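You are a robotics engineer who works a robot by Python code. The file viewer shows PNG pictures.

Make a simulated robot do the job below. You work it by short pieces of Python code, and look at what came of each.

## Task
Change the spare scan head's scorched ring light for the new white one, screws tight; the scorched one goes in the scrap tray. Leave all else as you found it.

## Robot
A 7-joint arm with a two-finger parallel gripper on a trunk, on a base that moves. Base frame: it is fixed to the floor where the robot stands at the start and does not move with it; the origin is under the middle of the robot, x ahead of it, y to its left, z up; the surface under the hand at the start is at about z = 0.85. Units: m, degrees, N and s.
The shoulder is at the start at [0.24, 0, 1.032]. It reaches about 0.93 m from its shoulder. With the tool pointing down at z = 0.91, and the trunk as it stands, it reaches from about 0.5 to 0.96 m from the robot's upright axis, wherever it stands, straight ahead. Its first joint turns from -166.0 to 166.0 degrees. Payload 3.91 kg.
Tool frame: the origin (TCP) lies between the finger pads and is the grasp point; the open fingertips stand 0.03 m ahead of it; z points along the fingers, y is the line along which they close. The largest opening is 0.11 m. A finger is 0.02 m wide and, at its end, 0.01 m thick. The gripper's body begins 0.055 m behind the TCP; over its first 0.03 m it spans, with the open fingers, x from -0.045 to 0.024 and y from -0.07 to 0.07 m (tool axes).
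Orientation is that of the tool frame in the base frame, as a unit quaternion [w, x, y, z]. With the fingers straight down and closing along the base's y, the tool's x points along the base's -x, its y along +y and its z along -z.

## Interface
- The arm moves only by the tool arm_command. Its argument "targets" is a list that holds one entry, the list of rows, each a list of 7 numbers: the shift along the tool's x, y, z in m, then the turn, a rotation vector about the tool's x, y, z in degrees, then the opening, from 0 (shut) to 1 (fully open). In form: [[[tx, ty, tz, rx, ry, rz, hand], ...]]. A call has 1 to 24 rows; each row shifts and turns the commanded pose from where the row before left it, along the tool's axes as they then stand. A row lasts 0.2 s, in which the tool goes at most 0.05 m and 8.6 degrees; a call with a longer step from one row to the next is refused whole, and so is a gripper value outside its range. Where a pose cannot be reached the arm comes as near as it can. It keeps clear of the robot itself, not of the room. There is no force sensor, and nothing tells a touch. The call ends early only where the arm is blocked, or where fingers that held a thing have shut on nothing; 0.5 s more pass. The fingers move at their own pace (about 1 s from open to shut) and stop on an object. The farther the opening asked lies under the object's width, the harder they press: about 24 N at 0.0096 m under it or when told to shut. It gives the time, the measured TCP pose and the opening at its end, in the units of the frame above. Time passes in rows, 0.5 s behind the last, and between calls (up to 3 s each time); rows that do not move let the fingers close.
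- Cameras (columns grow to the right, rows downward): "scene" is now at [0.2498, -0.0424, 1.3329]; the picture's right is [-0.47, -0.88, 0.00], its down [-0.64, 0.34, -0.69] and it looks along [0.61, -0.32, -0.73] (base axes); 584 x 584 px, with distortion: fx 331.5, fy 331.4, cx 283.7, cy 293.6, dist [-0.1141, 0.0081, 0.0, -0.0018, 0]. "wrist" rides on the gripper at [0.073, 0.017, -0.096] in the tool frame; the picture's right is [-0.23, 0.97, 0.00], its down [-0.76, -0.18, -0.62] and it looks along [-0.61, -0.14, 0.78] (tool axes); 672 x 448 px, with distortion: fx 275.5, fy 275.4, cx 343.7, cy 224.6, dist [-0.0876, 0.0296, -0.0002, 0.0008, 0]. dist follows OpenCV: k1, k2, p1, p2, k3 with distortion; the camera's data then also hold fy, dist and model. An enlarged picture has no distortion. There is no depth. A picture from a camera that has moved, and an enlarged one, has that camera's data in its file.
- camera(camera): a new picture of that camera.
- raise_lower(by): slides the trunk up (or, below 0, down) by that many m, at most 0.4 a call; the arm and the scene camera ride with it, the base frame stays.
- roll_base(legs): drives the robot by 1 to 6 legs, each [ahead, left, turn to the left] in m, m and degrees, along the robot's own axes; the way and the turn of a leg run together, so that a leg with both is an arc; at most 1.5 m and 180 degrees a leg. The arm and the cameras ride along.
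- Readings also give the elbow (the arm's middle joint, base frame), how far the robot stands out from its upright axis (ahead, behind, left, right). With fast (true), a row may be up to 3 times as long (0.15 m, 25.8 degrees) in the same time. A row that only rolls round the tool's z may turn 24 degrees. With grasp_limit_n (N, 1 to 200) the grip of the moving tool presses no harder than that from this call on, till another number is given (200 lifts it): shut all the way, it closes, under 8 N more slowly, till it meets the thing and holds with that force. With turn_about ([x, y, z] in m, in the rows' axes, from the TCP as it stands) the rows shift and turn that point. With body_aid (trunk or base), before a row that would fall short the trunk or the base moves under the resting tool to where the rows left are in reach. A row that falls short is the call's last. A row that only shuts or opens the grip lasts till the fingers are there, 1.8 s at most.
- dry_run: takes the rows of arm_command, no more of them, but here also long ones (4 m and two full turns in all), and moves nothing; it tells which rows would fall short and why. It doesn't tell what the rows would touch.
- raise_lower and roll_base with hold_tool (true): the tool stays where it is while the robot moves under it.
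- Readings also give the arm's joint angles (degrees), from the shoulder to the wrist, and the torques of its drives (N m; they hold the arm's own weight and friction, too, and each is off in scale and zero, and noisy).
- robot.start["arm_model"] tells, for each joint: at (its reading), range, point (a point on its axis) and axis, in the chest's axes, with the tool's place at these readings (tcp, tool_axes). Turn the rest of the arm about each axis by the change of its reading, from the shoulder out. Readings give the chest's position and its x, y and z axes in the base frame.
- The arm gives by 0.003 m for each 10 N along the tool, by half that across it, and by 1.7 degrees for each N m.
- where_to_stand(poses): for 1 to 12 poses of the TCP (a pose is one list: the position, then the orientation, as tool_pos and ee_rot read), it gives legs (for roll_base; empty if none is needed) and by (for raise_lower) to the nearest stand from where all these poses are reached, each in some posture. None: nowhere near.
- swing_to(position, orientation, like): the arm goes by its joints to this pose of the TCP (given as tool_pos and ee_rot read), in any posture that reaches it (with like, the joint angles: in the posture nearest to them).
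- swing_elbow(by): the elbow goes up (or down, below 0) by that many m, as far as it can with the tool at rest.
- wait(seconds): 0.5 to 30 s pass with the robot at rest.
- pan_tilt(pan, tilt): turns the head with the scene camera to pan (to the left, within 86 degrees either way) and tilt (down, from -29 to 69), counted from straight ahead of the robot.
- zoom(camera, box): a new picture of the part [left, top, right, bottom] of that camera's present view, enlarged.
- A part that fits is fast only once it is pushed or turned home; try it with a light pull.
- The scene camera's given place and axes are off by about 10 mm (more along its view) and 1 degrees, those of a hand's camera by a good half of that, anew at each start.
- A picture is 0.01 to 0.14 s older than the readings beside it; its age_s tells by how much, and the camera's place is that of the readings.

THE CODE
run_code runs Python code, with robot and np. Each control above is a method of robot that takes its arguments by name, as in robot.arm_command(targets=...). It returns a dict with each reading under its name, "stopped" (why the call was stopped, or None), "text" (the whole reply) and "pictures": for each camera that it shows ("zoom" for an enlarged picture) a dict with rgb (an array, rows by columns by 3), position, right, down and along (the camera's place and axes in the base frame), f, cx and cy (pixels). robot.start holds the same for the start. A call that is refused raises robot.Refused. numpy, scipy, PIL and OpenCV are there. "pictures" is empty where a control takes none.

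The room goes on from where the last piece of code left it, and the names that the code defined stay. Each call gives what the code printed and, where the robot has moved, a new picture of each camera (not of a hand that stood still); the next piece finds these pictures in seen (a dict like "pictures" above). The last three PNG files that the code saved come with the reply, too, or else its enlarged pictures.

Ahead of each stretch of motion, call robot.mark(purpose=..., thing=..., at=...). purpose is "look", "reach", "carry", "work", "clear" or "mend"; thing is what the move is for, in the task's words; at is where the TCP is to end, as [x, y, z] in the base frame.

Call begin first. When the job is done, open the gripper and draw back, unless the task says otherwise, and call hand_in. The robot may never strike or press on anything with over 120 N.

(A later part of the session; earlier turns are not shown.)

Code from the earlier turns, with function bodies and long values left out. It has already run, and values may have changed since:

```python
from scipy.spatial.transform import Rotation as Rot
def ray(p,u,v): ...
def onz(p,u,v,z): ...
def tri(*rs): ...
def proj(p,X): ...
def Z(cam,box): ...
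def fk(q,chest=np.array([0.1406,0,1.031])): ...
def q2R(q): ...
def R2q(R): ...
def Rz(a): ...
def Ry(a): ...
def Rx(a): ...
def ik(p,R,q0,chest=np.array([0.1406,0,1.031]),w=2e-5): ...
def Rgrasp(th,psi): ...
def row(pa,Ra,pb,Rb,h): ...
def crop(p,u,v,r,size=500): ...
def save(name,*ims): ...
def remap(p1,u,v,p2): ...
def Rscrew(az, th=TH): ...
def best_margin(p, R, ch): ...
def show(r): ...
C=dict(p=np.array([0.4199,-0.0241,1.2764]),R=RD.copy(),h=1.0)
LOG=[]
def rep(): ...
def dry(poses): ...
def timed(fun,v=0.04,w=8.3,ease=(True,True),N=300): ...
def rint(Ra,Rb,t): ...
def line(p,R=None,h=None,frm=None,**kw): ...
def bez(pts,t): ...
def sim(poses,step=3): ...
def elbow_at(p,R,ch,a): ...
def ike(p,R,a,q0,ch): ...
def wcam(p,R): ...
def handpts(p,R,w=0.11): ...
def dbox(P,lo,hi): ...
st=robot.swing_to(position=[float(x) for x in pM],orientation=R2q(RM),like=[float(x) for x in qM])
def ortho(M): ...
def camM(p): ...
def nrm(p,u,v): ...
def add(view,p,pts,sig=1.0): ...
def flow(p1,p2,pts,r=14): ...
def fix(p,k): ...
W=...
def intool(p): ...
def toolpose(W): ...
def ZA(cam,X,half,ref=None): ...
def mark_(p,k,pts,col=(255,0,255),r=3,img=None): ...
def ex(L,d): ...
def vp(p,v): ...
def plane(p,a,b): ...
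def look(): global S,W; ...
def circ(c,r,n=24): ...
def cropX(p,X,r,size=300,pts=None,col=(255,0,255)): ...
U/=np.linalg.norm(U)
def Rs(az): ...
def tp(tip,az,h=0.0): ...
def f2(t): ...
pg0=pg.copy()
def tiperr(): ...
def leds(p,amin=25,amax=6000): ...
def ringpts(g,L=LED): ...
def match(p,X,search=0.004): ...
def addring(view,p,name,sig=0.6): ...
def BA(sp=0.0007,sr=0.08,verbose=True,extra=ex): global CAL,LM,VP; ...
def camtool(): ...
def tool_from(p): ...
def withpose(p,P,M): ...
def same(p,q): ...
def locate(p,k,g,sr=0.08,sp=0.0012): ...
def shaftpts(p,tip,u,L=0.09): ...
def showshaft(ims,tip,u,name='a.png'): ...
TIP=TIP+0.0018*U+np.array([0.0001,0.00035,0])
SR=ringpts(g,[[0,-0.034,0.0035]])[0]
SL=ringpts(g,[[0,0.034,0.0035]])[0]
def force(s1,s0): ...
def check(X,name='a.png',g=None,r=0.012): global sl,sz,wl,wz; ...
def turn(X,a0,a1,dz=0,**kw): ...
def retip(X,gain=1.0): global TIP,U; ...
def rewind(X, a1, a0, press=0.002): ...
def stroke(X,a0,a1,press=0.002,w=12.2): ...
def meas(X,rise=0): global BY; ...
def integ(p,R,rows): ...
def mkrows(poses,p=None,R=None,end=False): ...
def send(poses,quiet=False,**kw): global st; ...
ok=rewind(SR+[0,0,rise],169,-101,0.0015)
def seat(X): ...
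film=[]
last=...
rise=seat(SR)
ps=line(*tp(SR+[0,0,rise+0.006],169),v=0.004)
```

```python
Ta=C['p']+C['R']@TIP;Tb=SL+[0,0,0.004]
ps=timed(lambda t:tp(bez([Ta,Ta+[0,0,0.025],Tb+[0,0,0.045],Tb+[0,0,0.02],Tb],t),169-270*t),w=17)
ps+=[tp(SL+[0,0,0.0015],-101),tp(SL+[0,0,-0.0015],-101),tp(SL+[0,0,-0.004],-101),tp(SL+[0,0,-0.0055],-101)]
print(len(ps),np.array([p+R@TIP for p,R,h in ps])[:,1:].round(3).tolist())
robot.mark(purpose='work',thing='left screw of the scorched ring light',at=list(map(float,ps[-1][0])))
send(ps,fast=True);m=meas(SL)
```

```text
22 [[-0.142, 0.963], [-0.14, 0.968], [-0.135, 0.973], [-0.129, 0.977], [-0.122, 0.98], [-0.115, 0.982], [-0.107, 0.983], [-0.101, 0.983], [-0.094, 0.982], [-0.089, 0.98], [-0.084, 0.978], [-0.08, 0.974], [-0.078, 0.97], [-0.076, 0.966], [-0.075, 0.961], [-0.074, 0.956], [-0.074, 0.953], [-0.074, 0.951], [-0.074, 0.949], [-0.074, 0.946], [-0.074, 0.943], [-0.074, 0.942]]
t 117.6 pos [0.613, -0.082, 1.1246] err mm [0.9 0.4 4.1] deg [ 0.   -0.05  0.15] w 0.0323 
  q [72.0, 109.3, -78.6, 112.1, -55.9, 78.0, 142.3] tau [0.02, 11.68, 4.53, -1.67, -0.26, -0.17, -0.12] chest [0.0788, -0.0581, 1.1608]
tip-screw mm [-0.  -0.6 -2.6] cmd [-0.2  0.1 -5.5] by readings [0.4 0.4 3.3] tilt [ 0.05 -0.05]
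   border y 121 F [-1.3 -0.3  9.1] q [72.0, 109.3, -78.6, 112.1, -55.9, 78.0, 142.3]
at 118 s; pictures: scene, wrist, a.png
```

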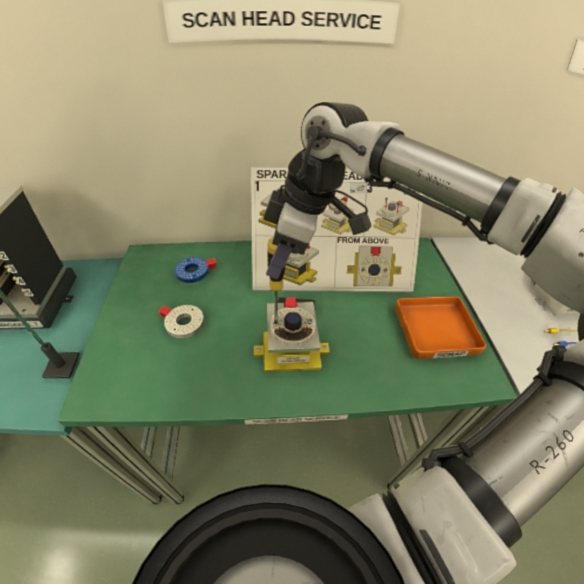

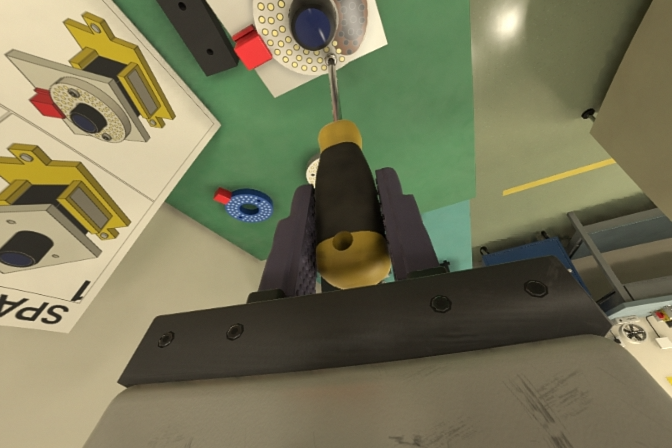

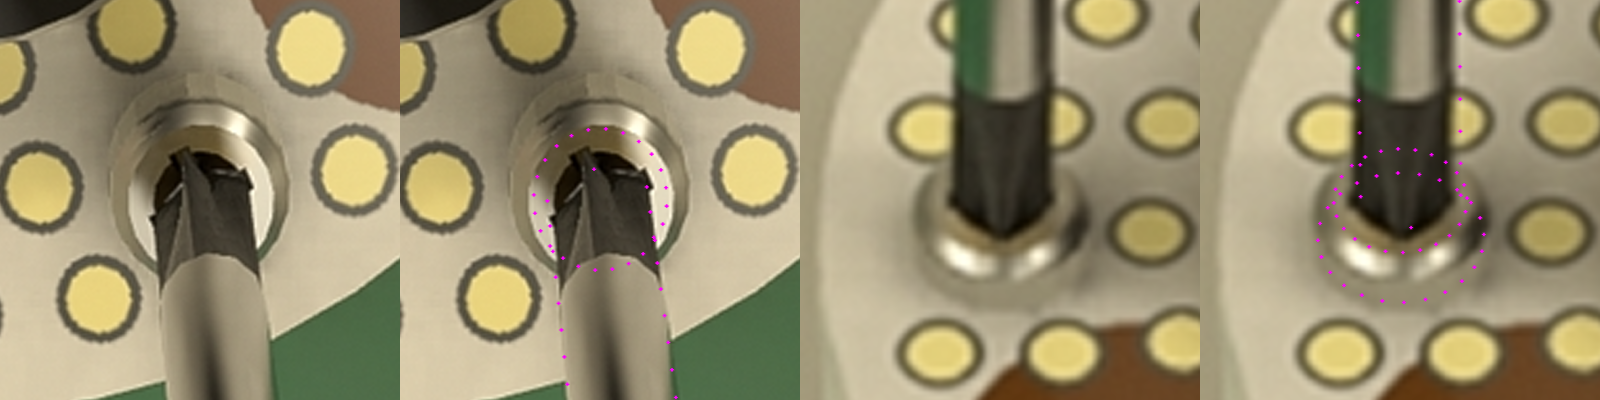

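```python
TIP=TIP+0.0015*U;rise=0.0;film=[];last=BY
t=dry(turn(SL+[0,0,-0.006],-101,169));print(t)
def unscrew(X,n,first=False):
    global rise,last
    for k in range(n):
        if not(first and k==0):
            if not rewind(X+[0,0,rise],169,-101,0.0018): break
        if not stroke(X+[0,0,rise],-101,169,0.0026 if first and k==0 else 0.0018): break
        film.append(meas(X));d=last-BY;last=BY;print('   w',st['width']);rise=seat(X)
        if d<5 or d>11: break
if t=='every row is in reach':
    unscrew(SL,3,True);save('a.png',*film)
```

```text
every row is in reach
tip-screw mm [-1.1  0.2 -3.4] cmd [-0.   0.2 -6.1] by readings [ 0.2 -3.2  3.1] tilt [-0.26  0.07]
   border y 118 F [-4.1  0.1 10.4] q [65.4, 100.1, -68.9, 125.1, -87.2, 94.8, -108.3]
   w 0.0324
at 123 s; pictures: scene, wrist, a.png
```

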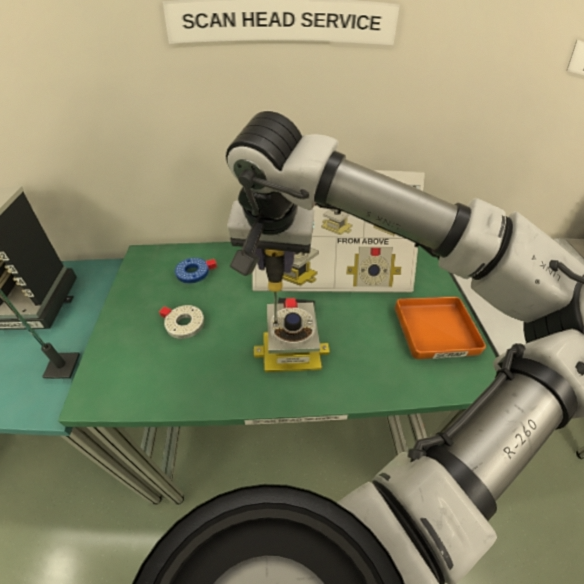

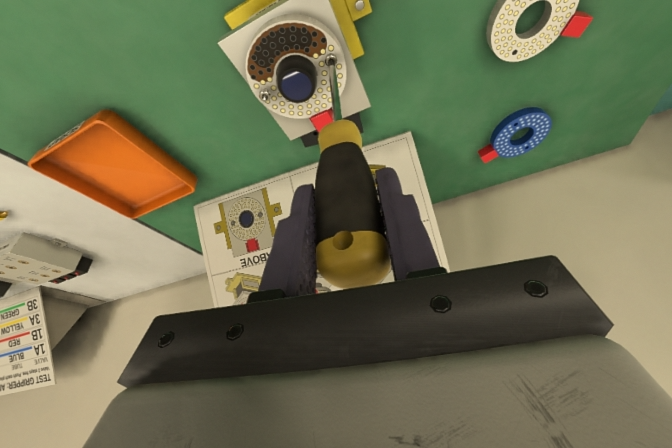

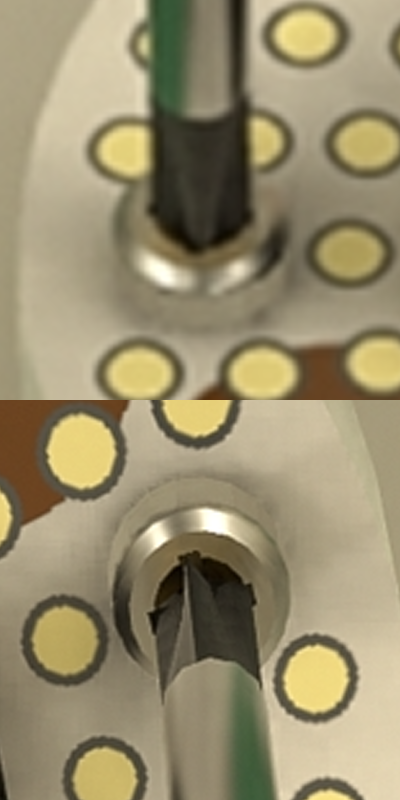

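```python
film=[];retip(SL,0.3);unscrew(SL,4);save('a.png',*film)
```

```text
tip-screw mm [-1.4  0.5 -2.5] cmd [-0.2 -0.2 -4.4] by readings [0.3 0.5 2.1] tilt [-0.3   0.08]
   border y 110 F [-3.6  1.2  8.2] q [65.3, 100.4, -68.7, 124.7, -86.6, 95.0, -108.1]
   w 0.0321
tip-screw mm [-1.4  0.3 -1.7] cmd [ 0.  -0.1 -3.6] by readings [-0.3  0.1  1.7] tilt [-0.04 -0.02]
   border y 104 F [-2.9  1.1  7.9] q [65.4, 100.4, -68.6, 125.1, -86.9, 95.0, -108.0]
   w 0.032
tip-screw mm [-0.7  0.1 -0.9] cmd [ 0.   0.1 -2.8] by readings [ 0.1 -1.2  1. ] tilt [-0.05 -0.08]
   border y 96 F [-3.1  1.   7.2] q [65.5, 100.9, -68.7, 124.9, -86.5, 94.6, -108.1]
   w 0.0321
tip-screw mm [-1.8  0.3  0.1] cmd [-0.1 -0.1 -2. ] by readings [-0.8 -0.1  2.6] tilt [-0.54 -0.06]
   border y 87 F [-3.4  1.1  7.8] q [65.2, 100.6, -68.6, 124.6, -86.5, 95.2, -108.3]
   w 0.0319
at 163 s; pictures: scene, wrist, a.png
```

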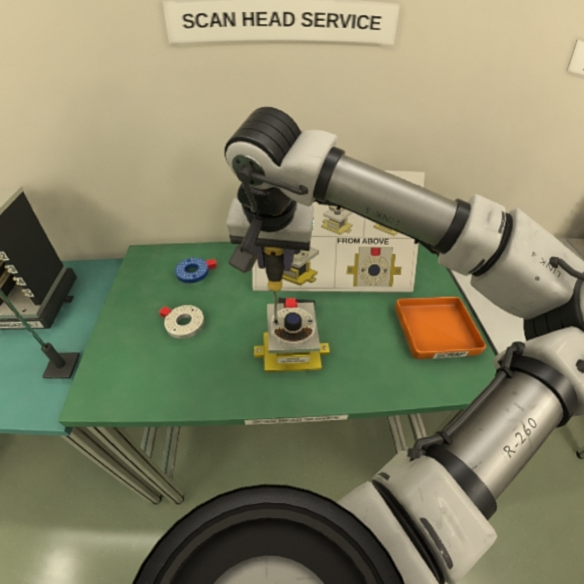

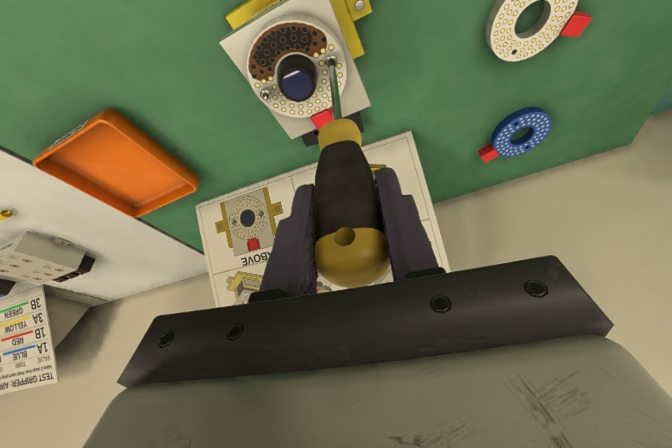

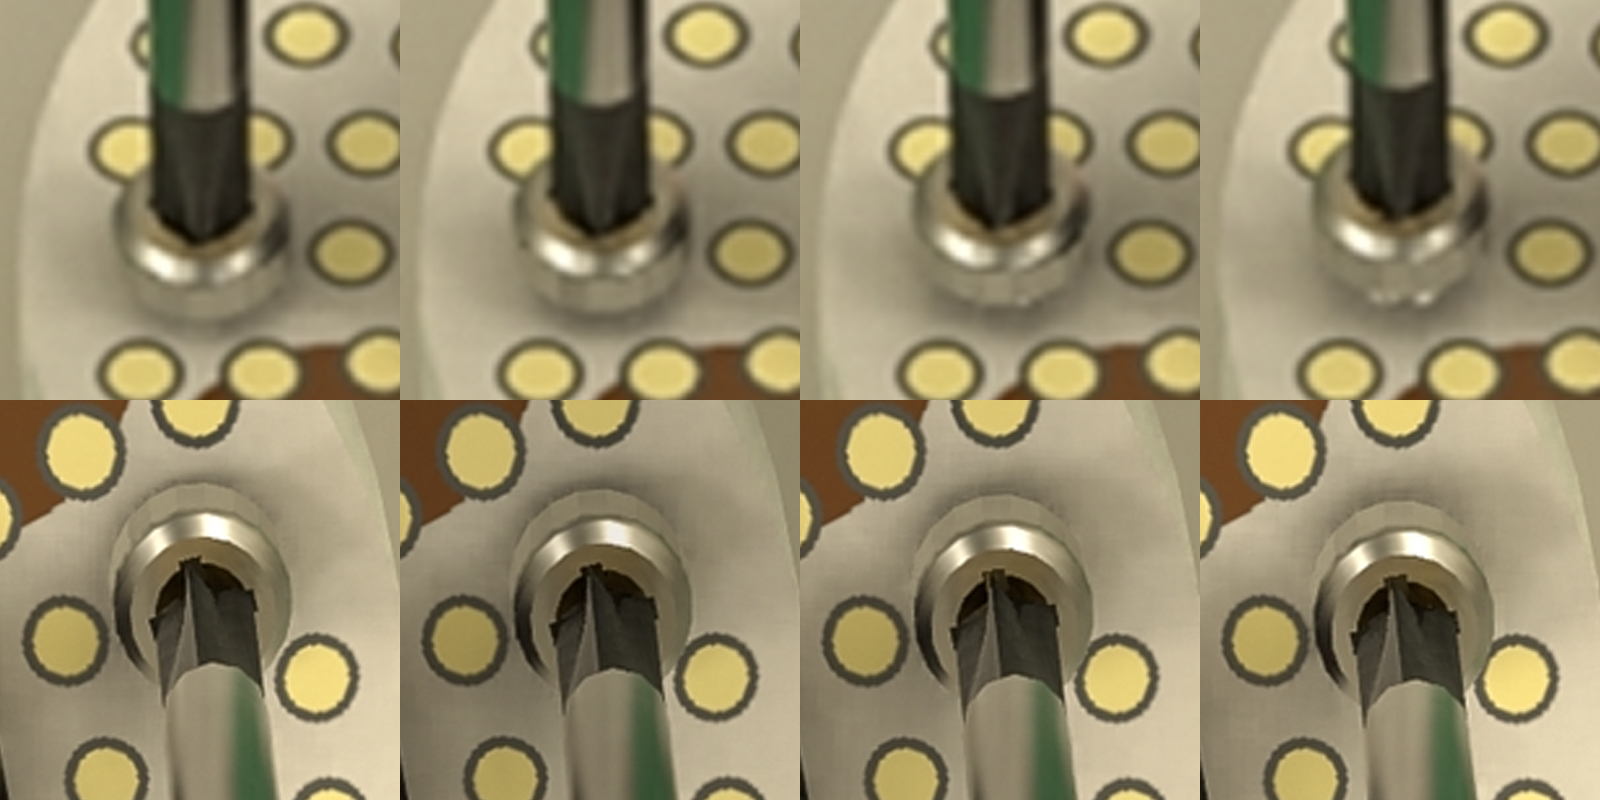

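```python
film=[];retip(SL,0.4);unscrew(SL,3);save('a.png',*film)
```

```text
tip-screw mm [-1.5  0.4  0.8] cmd [-0.  -0.1 -0.9] by readings [-0.4  0.4  1.3] tilt [-0.24 -0.01]
   border y 80 F [-3.3  1.1  6.9] q [65.2, 100.6, -68.4, 124.5, -86.3, 95.4, -108.3]
   w 0.0318
tip-screw mm [-1.3  0.5  1.7] cmd [-0.  -0.1 -0.2] by readings [-1.6 -1.4  2.7] tilt [-0.3   0.06]
   border y 69 F [-2.8  0.7  8.8] q [65.3, 100.8, -68.3, 124.3, -86.0, 95.1, -108.6]
   w 0.0318
tip-screw mm [-1.   0.5  1.8] cmd [ 0.1 -0.   0.6] by readings [-0.1 -1.5  2.3] tilt [0.07 0.15]
   border y 71 F [-3.4  1.1  5.3] q [65.8, 101.2, -68.4, 124.7, -85.9, 94.4, -108.5]
   w 0.0318
at 192 s; pictures: scene, wrist, a.png
```

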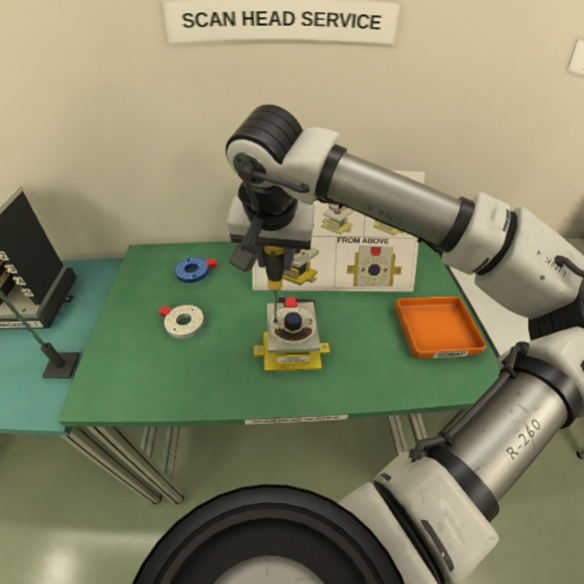

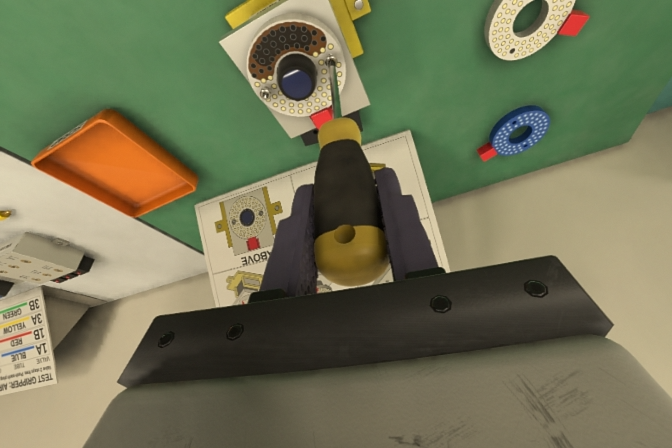

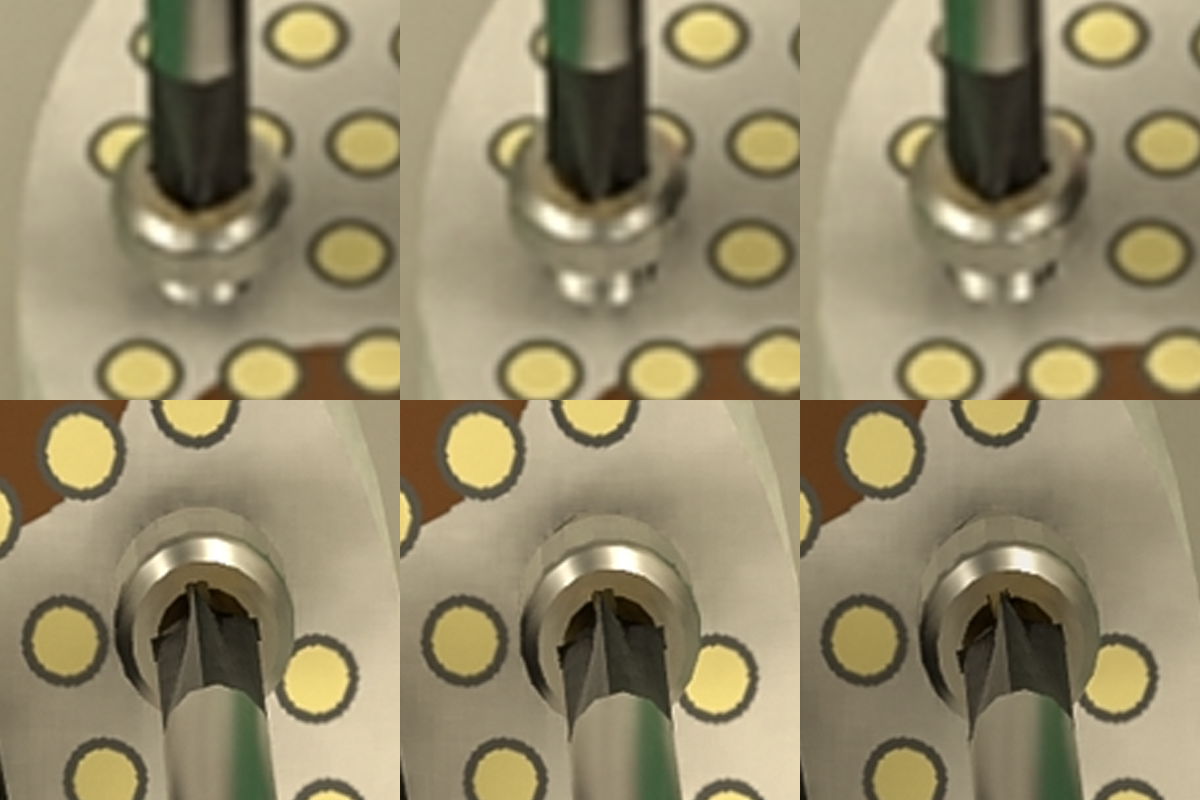

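```python
Ta=C['p']+C['R']@TIP;Tb=np.array([0.66,-0.20,1.0])
ps=[tp(Ta+[0,0,0.004],169),tp(Ta+[0,0,0.012],169)]
ps+=timed(lambda t:tp(bez([Ta+[0,0,0.012],Ta+[0,0,0.06],Tb],t),169-89*t),ease=(False,True),v=0.025)
robot.mark(purpose='carry',thing='screwdriver',at=list(map(float,pg0)))
send(ps);look()
Tn=C['p']+C['R']@TIP
w_sh6=Z('wrist',[260,40,410,140]);s_sh6=ZA('scene',Tn+[0,0,0.07],47,S);s_hd6=ZA('scene',Tn+[0,0,0.15],47,S);w_g6=Z('wrist',[160,40,550,300])
showshaft([fix(w_sh6,'w'),fix(s_sh6,'s')],toolpose(W)[0]+toolpose(W)[1]@TIP,toolpose(W)[1]@U)
p6,R6=toolpose(W)
save('b.png',mark_(s_hd6,'s',[p6+R6@(TIP-U*k*0.02) for k in range(11)]));save('c.png',mark_(w_g6,'w',[p6+R6@(TIP-U*k*0.02) for k in range(11)]));print(TIP,U)
```

```text
t 195.1 pos [0.6636, -0.1928, 1.1799] err mm [ 2.6 -0.7 -0.1] deg [ 0.08 -0.03 -0.02] w 0.0318 
  q [60.4, 115.8, -81.5, 94.3, -77.1, 108.4, -46.0] tau [-0.1, 15.61, 7.4, -3.14, -0.3, 0.16, -0.01] chest [0.0789, -0.0557, 1.1627]
[ 0.0497 -0.0016  0.1732] [ 0.3177 -0.0108  0.9481]
at 195 s; pictures: scene, wrist, a.png, b.png, c.png
```

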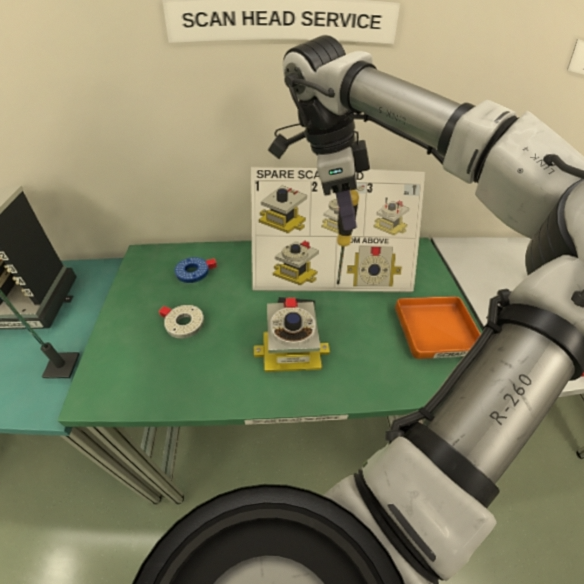

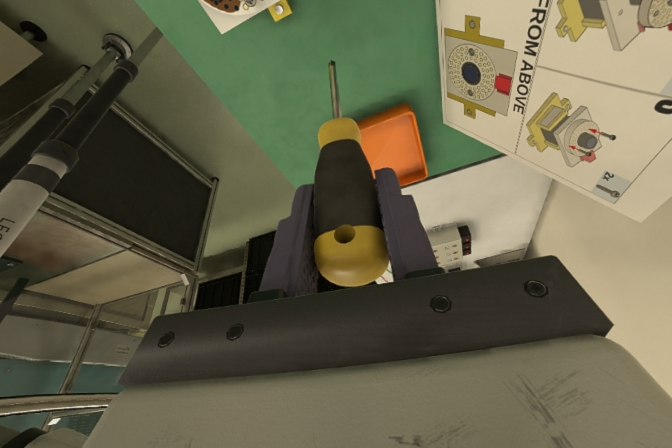

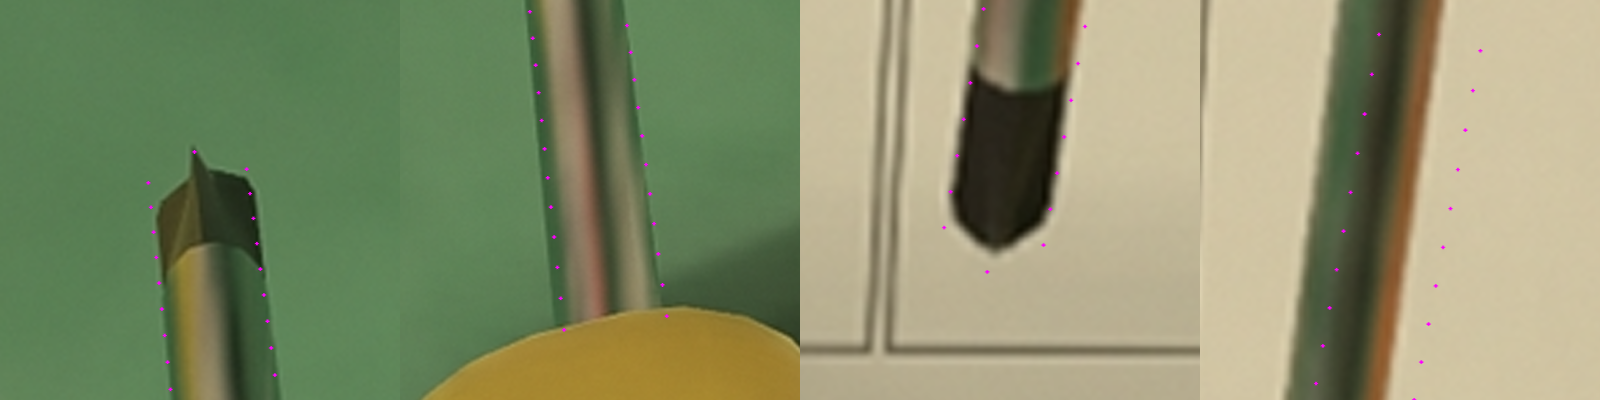

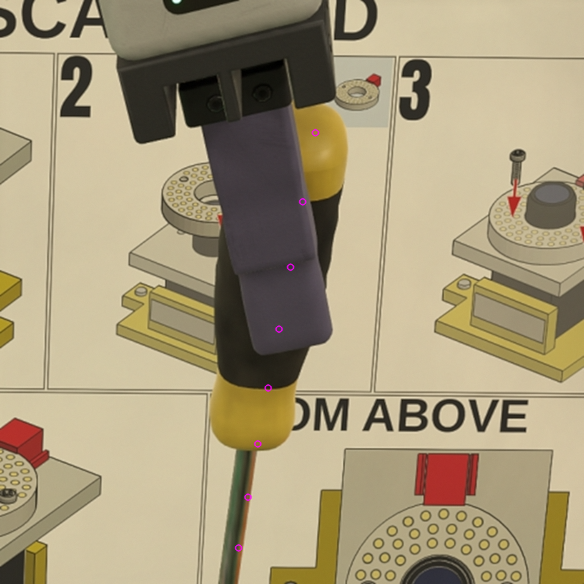

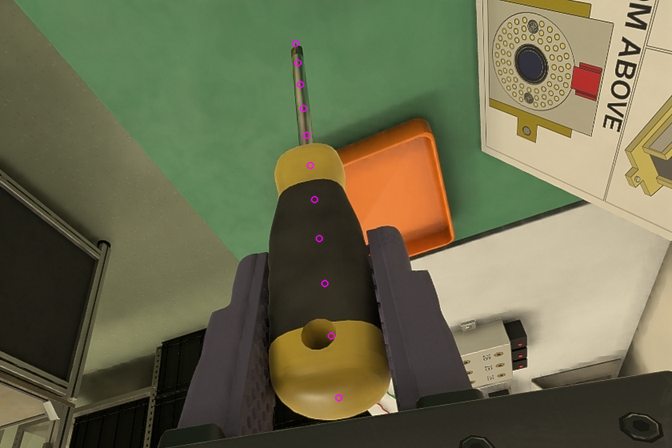

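```python
TIP=np.array([0.0489,-0.0014,0.1722]);U=np.array([np.sin(np.radians(16.2)),-0.008,np.cos(np.radians(16.2))]);U/=np.linalg.norm(U)
Ra=C['R'].copy();Ta=C['p']+Ra@TIP
Rl=Rgrasp(24,6.7);pl_=np.array([0.570,-0.2843,0.884]);Tb=pl_+Rl@TIP
Rv=Rz(6.7-80)@Ra
def f3(t):
    s=np.clip(t/0.93,0,1);R=Rz((80-6.7)*(1-s))@rint(Rv,Rl,s)
    return bez([Ta,[0.73,-0.27,1.02],Tb+[0,0,0.13],Tb],t)-R@TIP,R,0.0
ps=timed(f3,v=0.025,w=6.5)
pe=np.array([0.570,-0.2843,0.8698]);Re=Rgrasp(26.3,6.7)
ps2=line(pe,Re,frm=ps[-1],v=0.005)
t=dry(ps+ps2);print(len(ps),len(ps2),t,min(dbox(handpts(p,R,0.033),[0.56,-0.16,0.85],[0.69,-0.05,0.96]) for p,R,h in ps));print(np.array([p for p,R,h in ps]).round(3).tolist())
if t=='every row is in reach':
    send(ps+ps2);look();save('a.png',Z('scene',[315,295,445,425])['rgb'])
```

```text
22 5 would fall short: row 16, 17, 18, 19, 20, 21, 22, 23, 24 (row 16: the arm would meet the robot's body; short by 0.014 m and 3.0 degrees; another posture of the arm reaches the last pose; with body_aid the robot looks for a place from which the rows are in reach) 0.06927105166234643
[[0.665, -0.203, 1.181], [0.671, -0.227, 1.183], [0.674, -0.249, 1.183], [0.675, -0.269, 1.18], [0.674, -0.286, 1.176], [0.67, -0.302, 1.169], [0.664, -0.314, 1.16], [0.657, -0.325, 1.149], [0.649, -0.332, 1.136], [0.639, -0.336, 1.121], [0.629, -0.338, 1.103], [0.619, -0.338, 1.084], [0.609, -0.334, 1.062], [0.6, -0.33, 1.041], [0.592, -0.323, 1.019], [0.586, -0.316, 0.997], [0.58, -0.309, 0.975], [0.576, -0.3, 0.953], [0.572, -0.292, 0.93], [0.57, -0.284, 0.908], [0.57, -0.284, 0.891], [0.57, -0.284, 0.884]]
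at 195 s; pictures: scene, wrist
```

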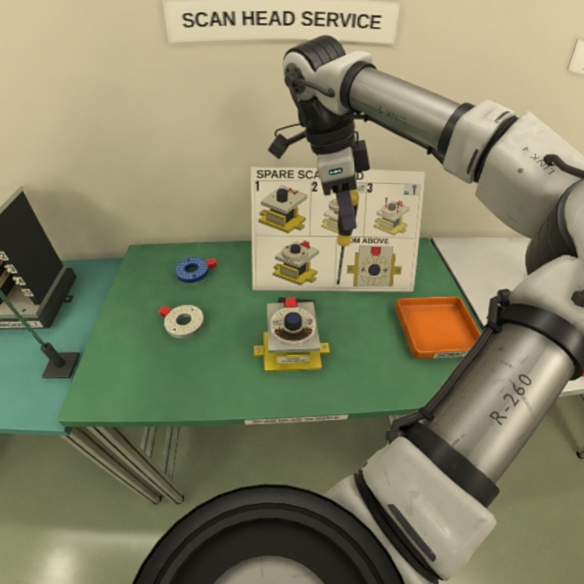

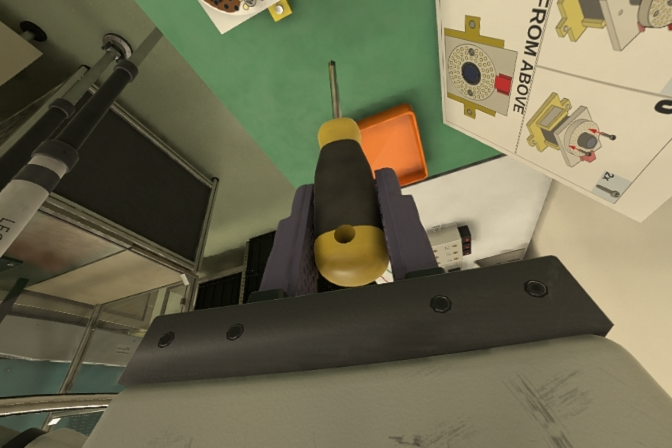

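```python
def mkf3(mid,yawexp,hz,az0=80):
    def f(t):
        s=np.clip(t/0.93,0,1);R=Rz((az0-6.7)*(1-s)**yawexp)@rint(Rv,Rl,s)
        return bez([Ta,mid,Tb+[0,0,hz],Tb],t)-R@TIP,R,0.0
    return f
for mid,ye,hz in [([0.73,-0.24,1.02],2,0.13),([0.73,-0.24,1.0],3,0.08),([0.72,-0.21,1.0],1,0.08),([0.73,-0.26,0.98],2,0.05),([0.73,-0.22,1.03],1.5,0.14)]:
    ps=timed(mkf3(mid,ye,hz),v=0.03,w=7.5)
    print(mid,ye,hz,len(ps),dry(ps+ps2[-1:])[:120],round(min(dbox(handpts(p,R,0.033),[0.56,-0.16,0.85],[0.69,-0.05,0.96]) for p,R,h in ps),3))
```

```text
[0.73, -0.24, 1.02] 2 0.13 20 would fall short: row 17 (row 17: the arm would meet the robot's body; short by 0.03 m and 5.0 degrees; another posture  0.069
[0.73, -0.24, 1.0] 3 0.08 20 would fall short: row 18 (row 18: the arm would meet the robot's body; short by 0.028 m and 5.0 degrees; another posture 0.067
[0.72, -0.21, 1.0] 1 0.08 18 would fall short: row 15 (row 15: the arm would meet the robot's body; short by 0.015 m and 3.0 degrees; another posture 0.069
[0.73, -0.26, 0.98] 2 0.05 18 would fall short: row 15 (row 15: the arm would meet the robot's body; short by 0.004 m and 1.0 degrees; another posture 0.067
[0.73, -0.22, 1.03] 1.5 0.14 20 would fall short: row 16 (row 16: the arm would meet the robot's body; short by 0.005 m and 1.0 degrees; another posture 0.069
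at 195 s; pictures: scene, wrist
```

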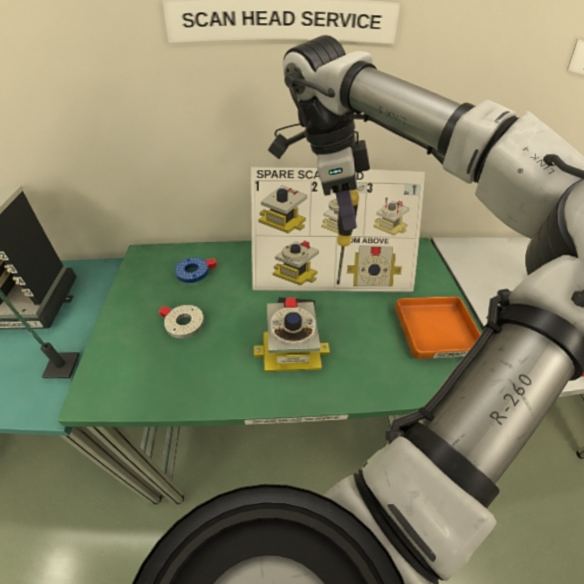

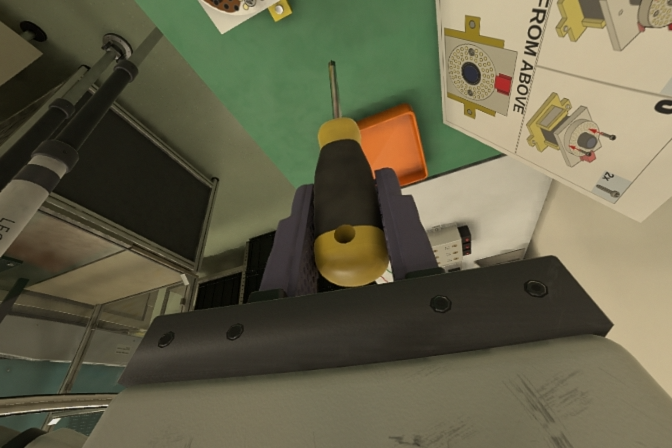

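```python
def mkf4(mid,mid2,yaw,roll):
    def f(t):
        s=np.clip(t/0.93,0,1);sp=np.clip(t/0.85,0,1);R=Rz(float(bez([[73.3],[yaw],[yaw],[0]],s)[0]))@rint(Rv,Rl,sp)
        R=R@Rot.from_rotvec(U*roll*np.sin(np.pi*s),degrees=True).as_matrix()
        return bez([Ta,mid,mid2,Tb],t)-R@TIP,R,0.0
    return f
cands=[([0.72,-0.23,1.03],[0.75,-0.26,1.03],-40,0),([0.72,-0.22,1.03],[0.75,-0.26,1.06],-25,0),([0.72,-0.24,1.03],[0.75,-0.27,1.0],-55,0),([0.73,-0.27,1.02],[0.745,-0.265,0.99],10,-35),([0.73,-0.27,1.02],[0.745,-0.265,0.99],10,35)]
for c_ in cands:
    ps=timed(mkf4(*c_),v=0.035,w=8)
    print(c_,len(ps),dry(ps+ps2[-1:])[:120],round(min(dbox(handpts(p,R,0.033),[0.56,-0.16,0.85],[0.69,-0.05,0.96]) for p,R,h in ps),3))
```

```text
([0.72, -0.23, 1.03], [0.75, -0.26, 1.03], -40, 0) 24 would fall short: row 18 (row 18: joint 4 at its end (1 is at the shoulder); short by 0.034 m and 7.0 degrees; another p 0.047
([0.72, -0.22, 1.03], [0.75, -0.26, 1.06], -25, 0) 22 would fall short: row 19 (row 19: the arm would meet the robot's body; short by 0.035 m and 5.0 degrees; another posture 0.062
([0.72, -0.24, 1.03], [0.75, -0.27, 1.0], -55, 0) 25 would fall short: row 18, 19, 20, 21, 22, 23, 24 (row 18: joint 4 at its end (1 is at the shoulder); short by 0.007 m an 0.035
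([0.73, -0.27, 1.02], [0.745, -0.265, 0.99], 10, -35) 17 would fall short: row 13, 14, 15, 16, 17 (row 13: the arm would meet the robot's body; short by 0.023 m and 6.0 degrees; 0.069
([0.73, -0.27, 1.02], [0.745, -0.265, 0.99], 10, 35) 23 would fall short: row 19 (row 19: the arm would meet the robot's body; short by 0.017 m and 4.0 degrees; another posture 0.069
at 195 s; pictures: scene, wrist
```

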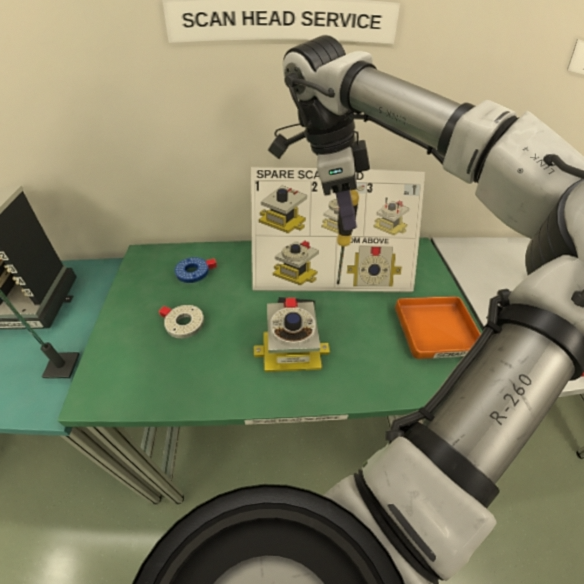

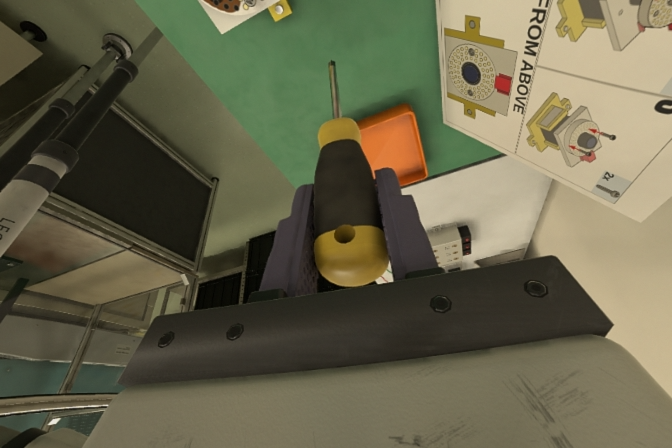

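```python
ch=np.array(st['chest position']);qa=np.array(st['joint angles'])
def drvpts(p,R): return np.array([p+R@(TIP-U*s) for s in np.linspace(0,0.2,9)])
def clear(p,R,w=0.033,drv=True):
    P=handpts(p,R,w)
    if drv: P=np.vstack([P,drvpts(p,R)])
    card=min((0.815+0.1*(y+0.02)+0.4*(z-0.85))-x for x,y,z in P)
    return np.array([dbox(P,[0.56,-0.16,0.85],[0.69,-0.05,0.962]),card,P[:,2].min()-0.85,dbox(P,[0.57,-0.56,0.85],[0.745,-0.37,0.882])])
pP=np.array([0.567,-0.287,0.935]);RP=Rgrasp(24,6.7)
for pI,RI in [(np.array([0.60,-0.35,1.10]),Rgrasp(55,0)),(np.array([0.60,-0.34,1.08]),Rgrasp(45,0))]:
  print(dry(line(pI,RI)))
  for aI in (70,95):
    qI,e,E=ike(pI,RI,aI,[100,100,-90,120,-90,35,10],ch)
    for aP in (45,60,75):
        qP,e,E=ike(pP,RP,aP,[100,110,-130,130,-55,-28,-38],ch)
        cl=np.array([clear(*fk(qI+(qP-qI)*t,ch)[:2]) for t in np.linspace(0,1,21)]).min(0)
        print(qI.round(0),qP.round(0),cl.round(3))
```

```text
every row is in reach
[106. 114. -88. 117. -75.  47.  14.] [  97.  115. -134.  132.  -56.  -31.  -30.] [0.073 0.056 0.06  0.065]
[106. 114. -88. 117. -75.  47.  14.] [ 106.  105. -125.  132.  -43.  -20.  -50.] [0.075 0.07  0.06  0.066]
[106. 114. -88. 117. -75.  47.  14.] [ 114.   93. -118.  132.   -8.  -14.  -94.] [0.075 0.072 0.06  0.066]
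[102.  93. -75. 117. -90.  68.  17.] [  97.  115. -134.  132.  -56.  -31.  -30.] [0.033 0.059 0.06  0.06 ]
[102.  93. -75. 117. -90.  68.  17.] [ 106.  105. -125.  132.  -43.  -20.  -50.] [0.036 0.07  0.06  0.064]
[102.  93. -75. 117. -90.  68.  17.] [ 114.   93. -118.  132.   -8.  -14.  -94.] [0.045 0.072 0.06  0.066]
every row is in reach
[109. 112. -91. 124. -88.  34.  22.] [  97.  115. -134.  132.  -56.  -31.  -30.] [0.071 0.067 0.06  0.066]
[109. 112. -91. 124. -88.  34.  22.] [ 106.  105. -125.  132.  -43.  -20.  -50.] [0.075 0.072 0.06  0.066]
[109. 112. -91. 124. -88.  34.  22.] [ 114.   93. -118.  132.   -8.  -14.  -94.] [0.075 0.072 0.06  0.066]
[107.  90. -80. 124. -99.  56.  20.] [  97.  115. -134.  132.  -56.  -31.  -30.] [0.022 0.067 0.06  0.062]
[107.  90. -80. 124. -99.  56.  20.] [ 106.  105. -125.  132.  -43.  -20.  -50.] [0.031 0.072 0.06  0.066]
[107.  90. -80. 124. -99.  56.  20.] [ 114.   93. -118.  132.   -8.  -14.  -94.] [0.049 0.072 0.06  0.066]
at 195 s; pictures: scene, wrist
```

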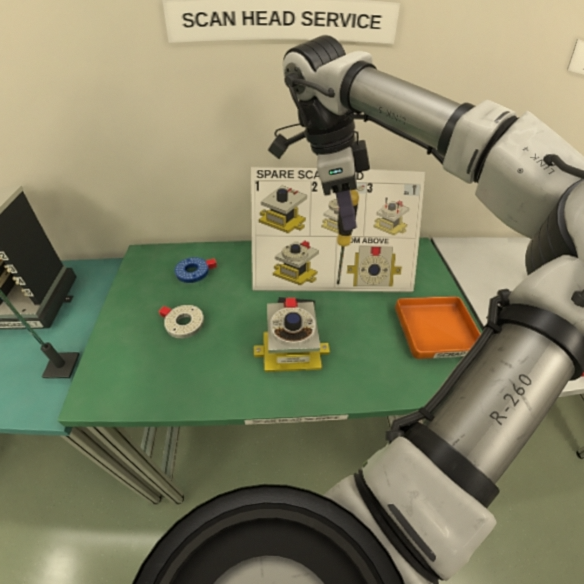

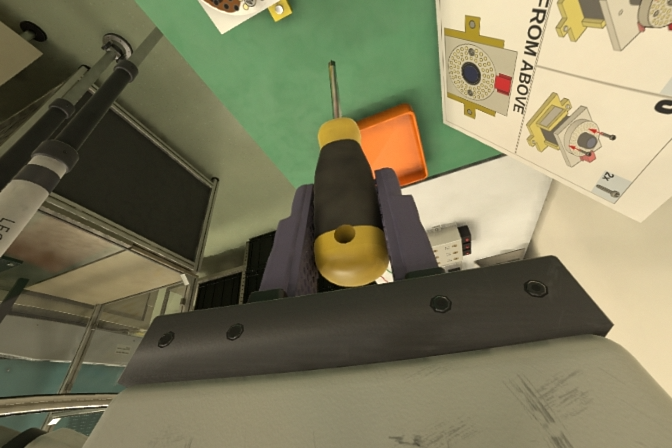

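```python
pI=np.array([0.605,-0.35,1.10]);RI=Rgrasp(60,0)
ps=line(pI,RI);print(np.array([clear(p,R) for p,R,h in ps]).min(0))
send(ps);qI=np.array(st['joint angles'])
for aP in (35,45,60,75):
    qP,e,E=ike(pP,RP,aP,[100,110,-130,130,-55,-28,-38],ch)
    cl=np.array([clear(*fk(qI+(qP-qI)*t,ch)[:2]) for t in np.linspace(0,1,21)]).min(0)
    print(qP.round(0),cl.round(3))
ps=line(pP,RP);print(dry(ps+line(pe,Re,frm=ps[-1])))
```

```text
[0.0556 0.0988 0.1236 0.0957]
t 198.2 pos [0.6065, -0.3499, 1.099] err mm [ 1.5  0.1 -0.9] deg [-0.04  0.17  0.05] w 0.0318 
  q [98.9, 94.5, -75.3, 113.6, -88.2, 72.9, 16.7] tau [-0.7, 15.08, 8.2, -1.46, -0.2, -0.53, -0.06] chest [0.079, -0.0556, 1.163]
[  89.  121. -142.  132.  -59.  -38.  -21.] [0.023 0.043 0.042 0.056]
[  97.  115. -134.  132.  -56.  -31.  -30.] [0.036 0.053 0.059 0.058]
[ 106.  105. -125.  132.  -43.  -20.  -50.] [0.036 0.068 0.06  0.063]
[ 114.   93. -118.  132.   -8.  -14.  -94.] [0.037 0.072 0.06  0.066]
every row is in reach
at 198 s; pictures: scene, wrist
```

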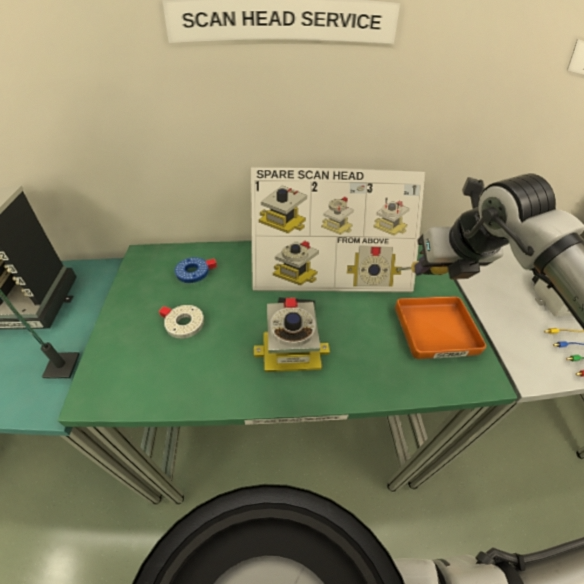

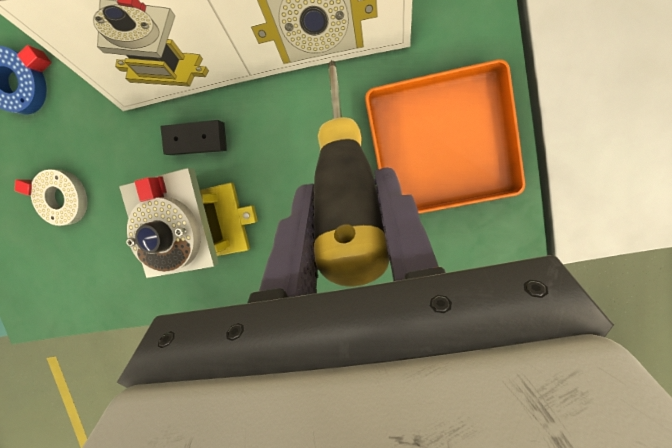

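```python
W7=seen['wrist'];w_head7=Z('wrist',[100,160,280,280]);w_blk7=Z('wrist',[138,100,250,175]);w_ring7=Z('wrist',[0,160,112,235]);w_card7=Z('wrist',[245,0,410,110]);w_tray7=Z('wrist',[320,45,580,218])
ps=line(pP,RP);send(ps);print(st['elbow'])
ps=line(pl_,Rl,v=0.02,ease=(True,False));ps+=line(pe,Re,frm=ps[-1],v=0.005,ease=(False,True));print(dry(ps))
save('a.png',mark_(w_blk7,'w',list(LM.values())),mark_(w_card7,'w',list(LM.values())));save('b.png',mark_(w_head7,'w',list(LM.values())),w_tray7['rgb'])
```

```text
t 200.9 pos [0.5691, -0.2872, 0.9348] err mm [ 2.1 -0.2 -0.2] deg [-0.04 -0.04  0.29] w 0.0318 
  q [137.7, 18.2, -94.8, 132.4, -123.3, 70.1, -28.2] tau [-0.42, 2.57, 2.23, 6.63, 0.48, -0.99, -0.02] chest [0.0789, -0.0557, 1.1633]
[0.1216, -0.1572, 0.8188]
every row is in reach
at 201 s; pictures: scene, wrist, a.png, b.png
```

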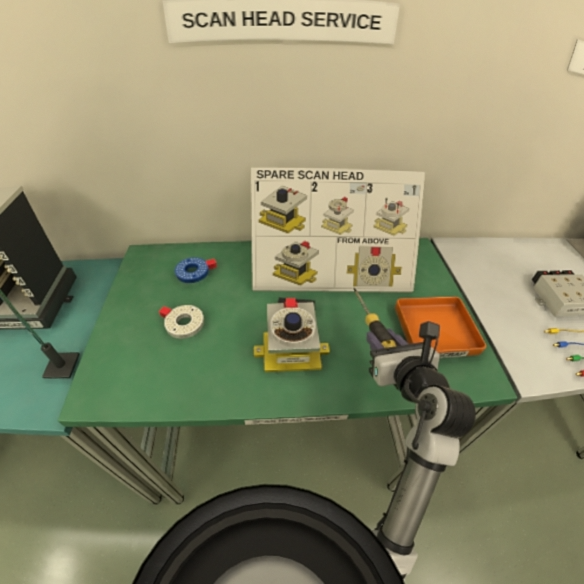

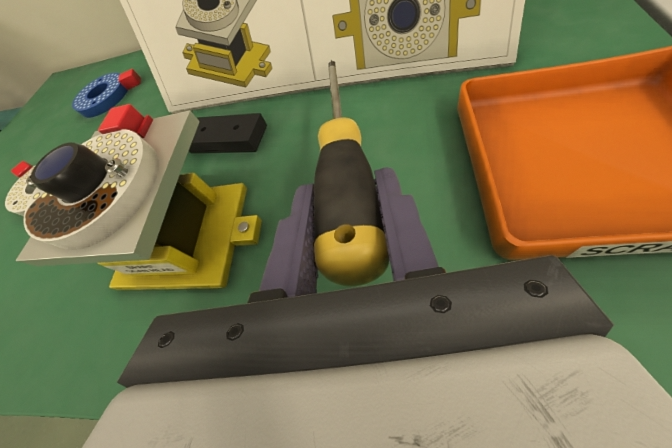

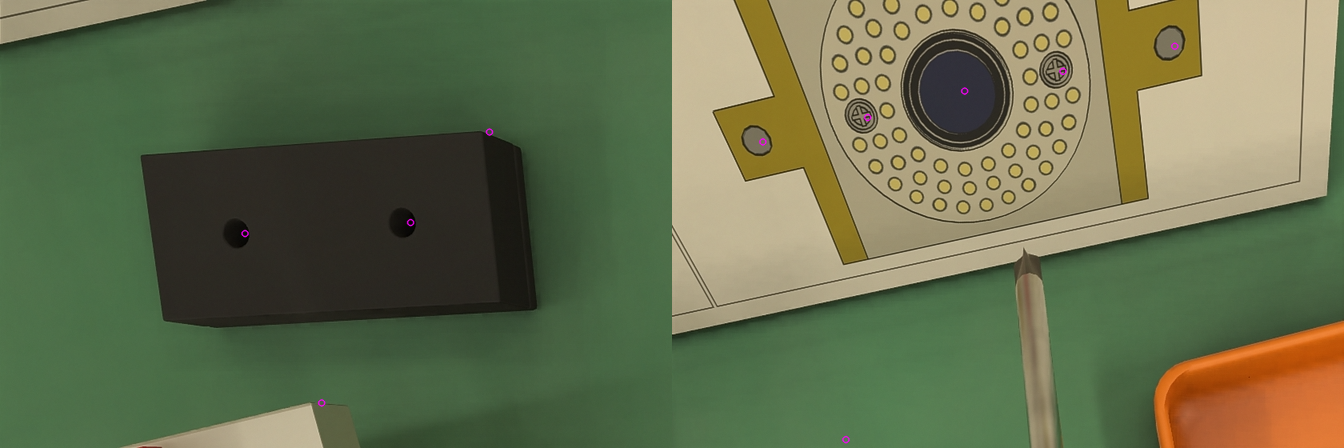

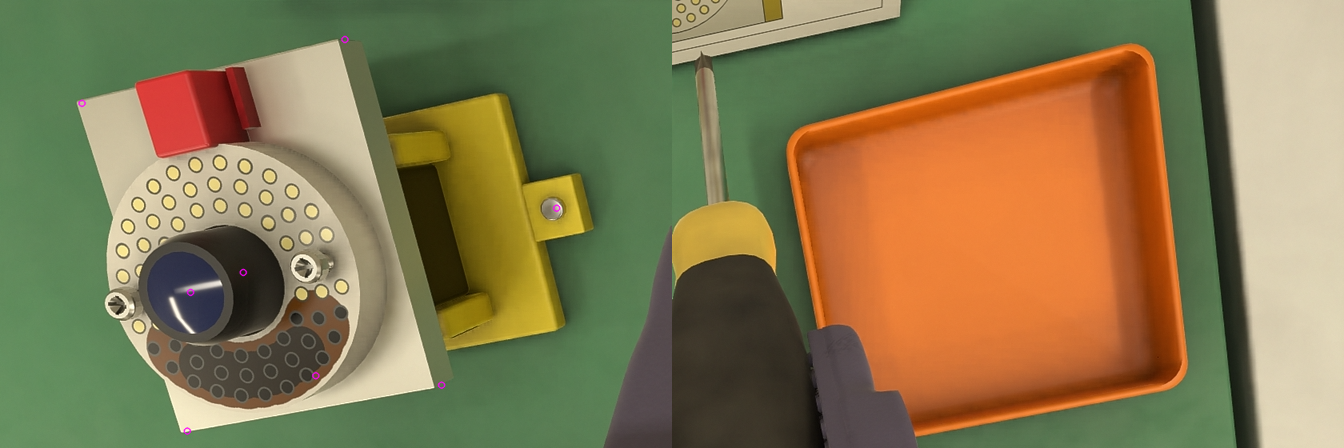

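```python
send(ps);look();a=Z('wrist',[160,40,550,300])
p,R=toolpose(W);print(p,st['joint torques'])
if not st['stopped']:
    robot.mark(purpose='clear',thing='screwdriver',at=list(map(float,pe)))
    send([(pe,Re,0.34),(pe,Re,0.52)]);look();b=Z('wrist',[160,40,550,300]);save('a.png',a['rgb'],b['rgb'])
```

```text
t 203.2 pos [0.5712, -0.2848, 0.8719] err mm [ 1.2 -0.5  2.1] deg [ 0.06 -1.    0.23] w 0.0318 
  q [157.5, 14.8, -115.1, 127.2, -125.0, 67.6, -37.7] tau [-0.58, 1.39, 0.56, 4.22, -0.21, 0.31, -0.09] chest [0.0785, -0.0556, 1.1628]
[ 0.5724 -0.2847  0.8722] [-0.58, 1.39, 0.56, 4.22, -0.21, 0.31, -0.09]
t 204.8 pos [0.5702, -0.2837, 0.8727] err mm [0.2 0.6 2.9] deg [ 0.   -0.43  0.48] w 0.0562 
  q [157.2, 14.8, -115.0, 127.5, -125.3, 68.2, -37.3] tau [0.86, 0.88, 2.01, 4.12, -0.68, -0.43, 0.04] chest [0.0783, -0.0553, 1.1627]
at 205 s; pictures: scene, wrist, a.png
```

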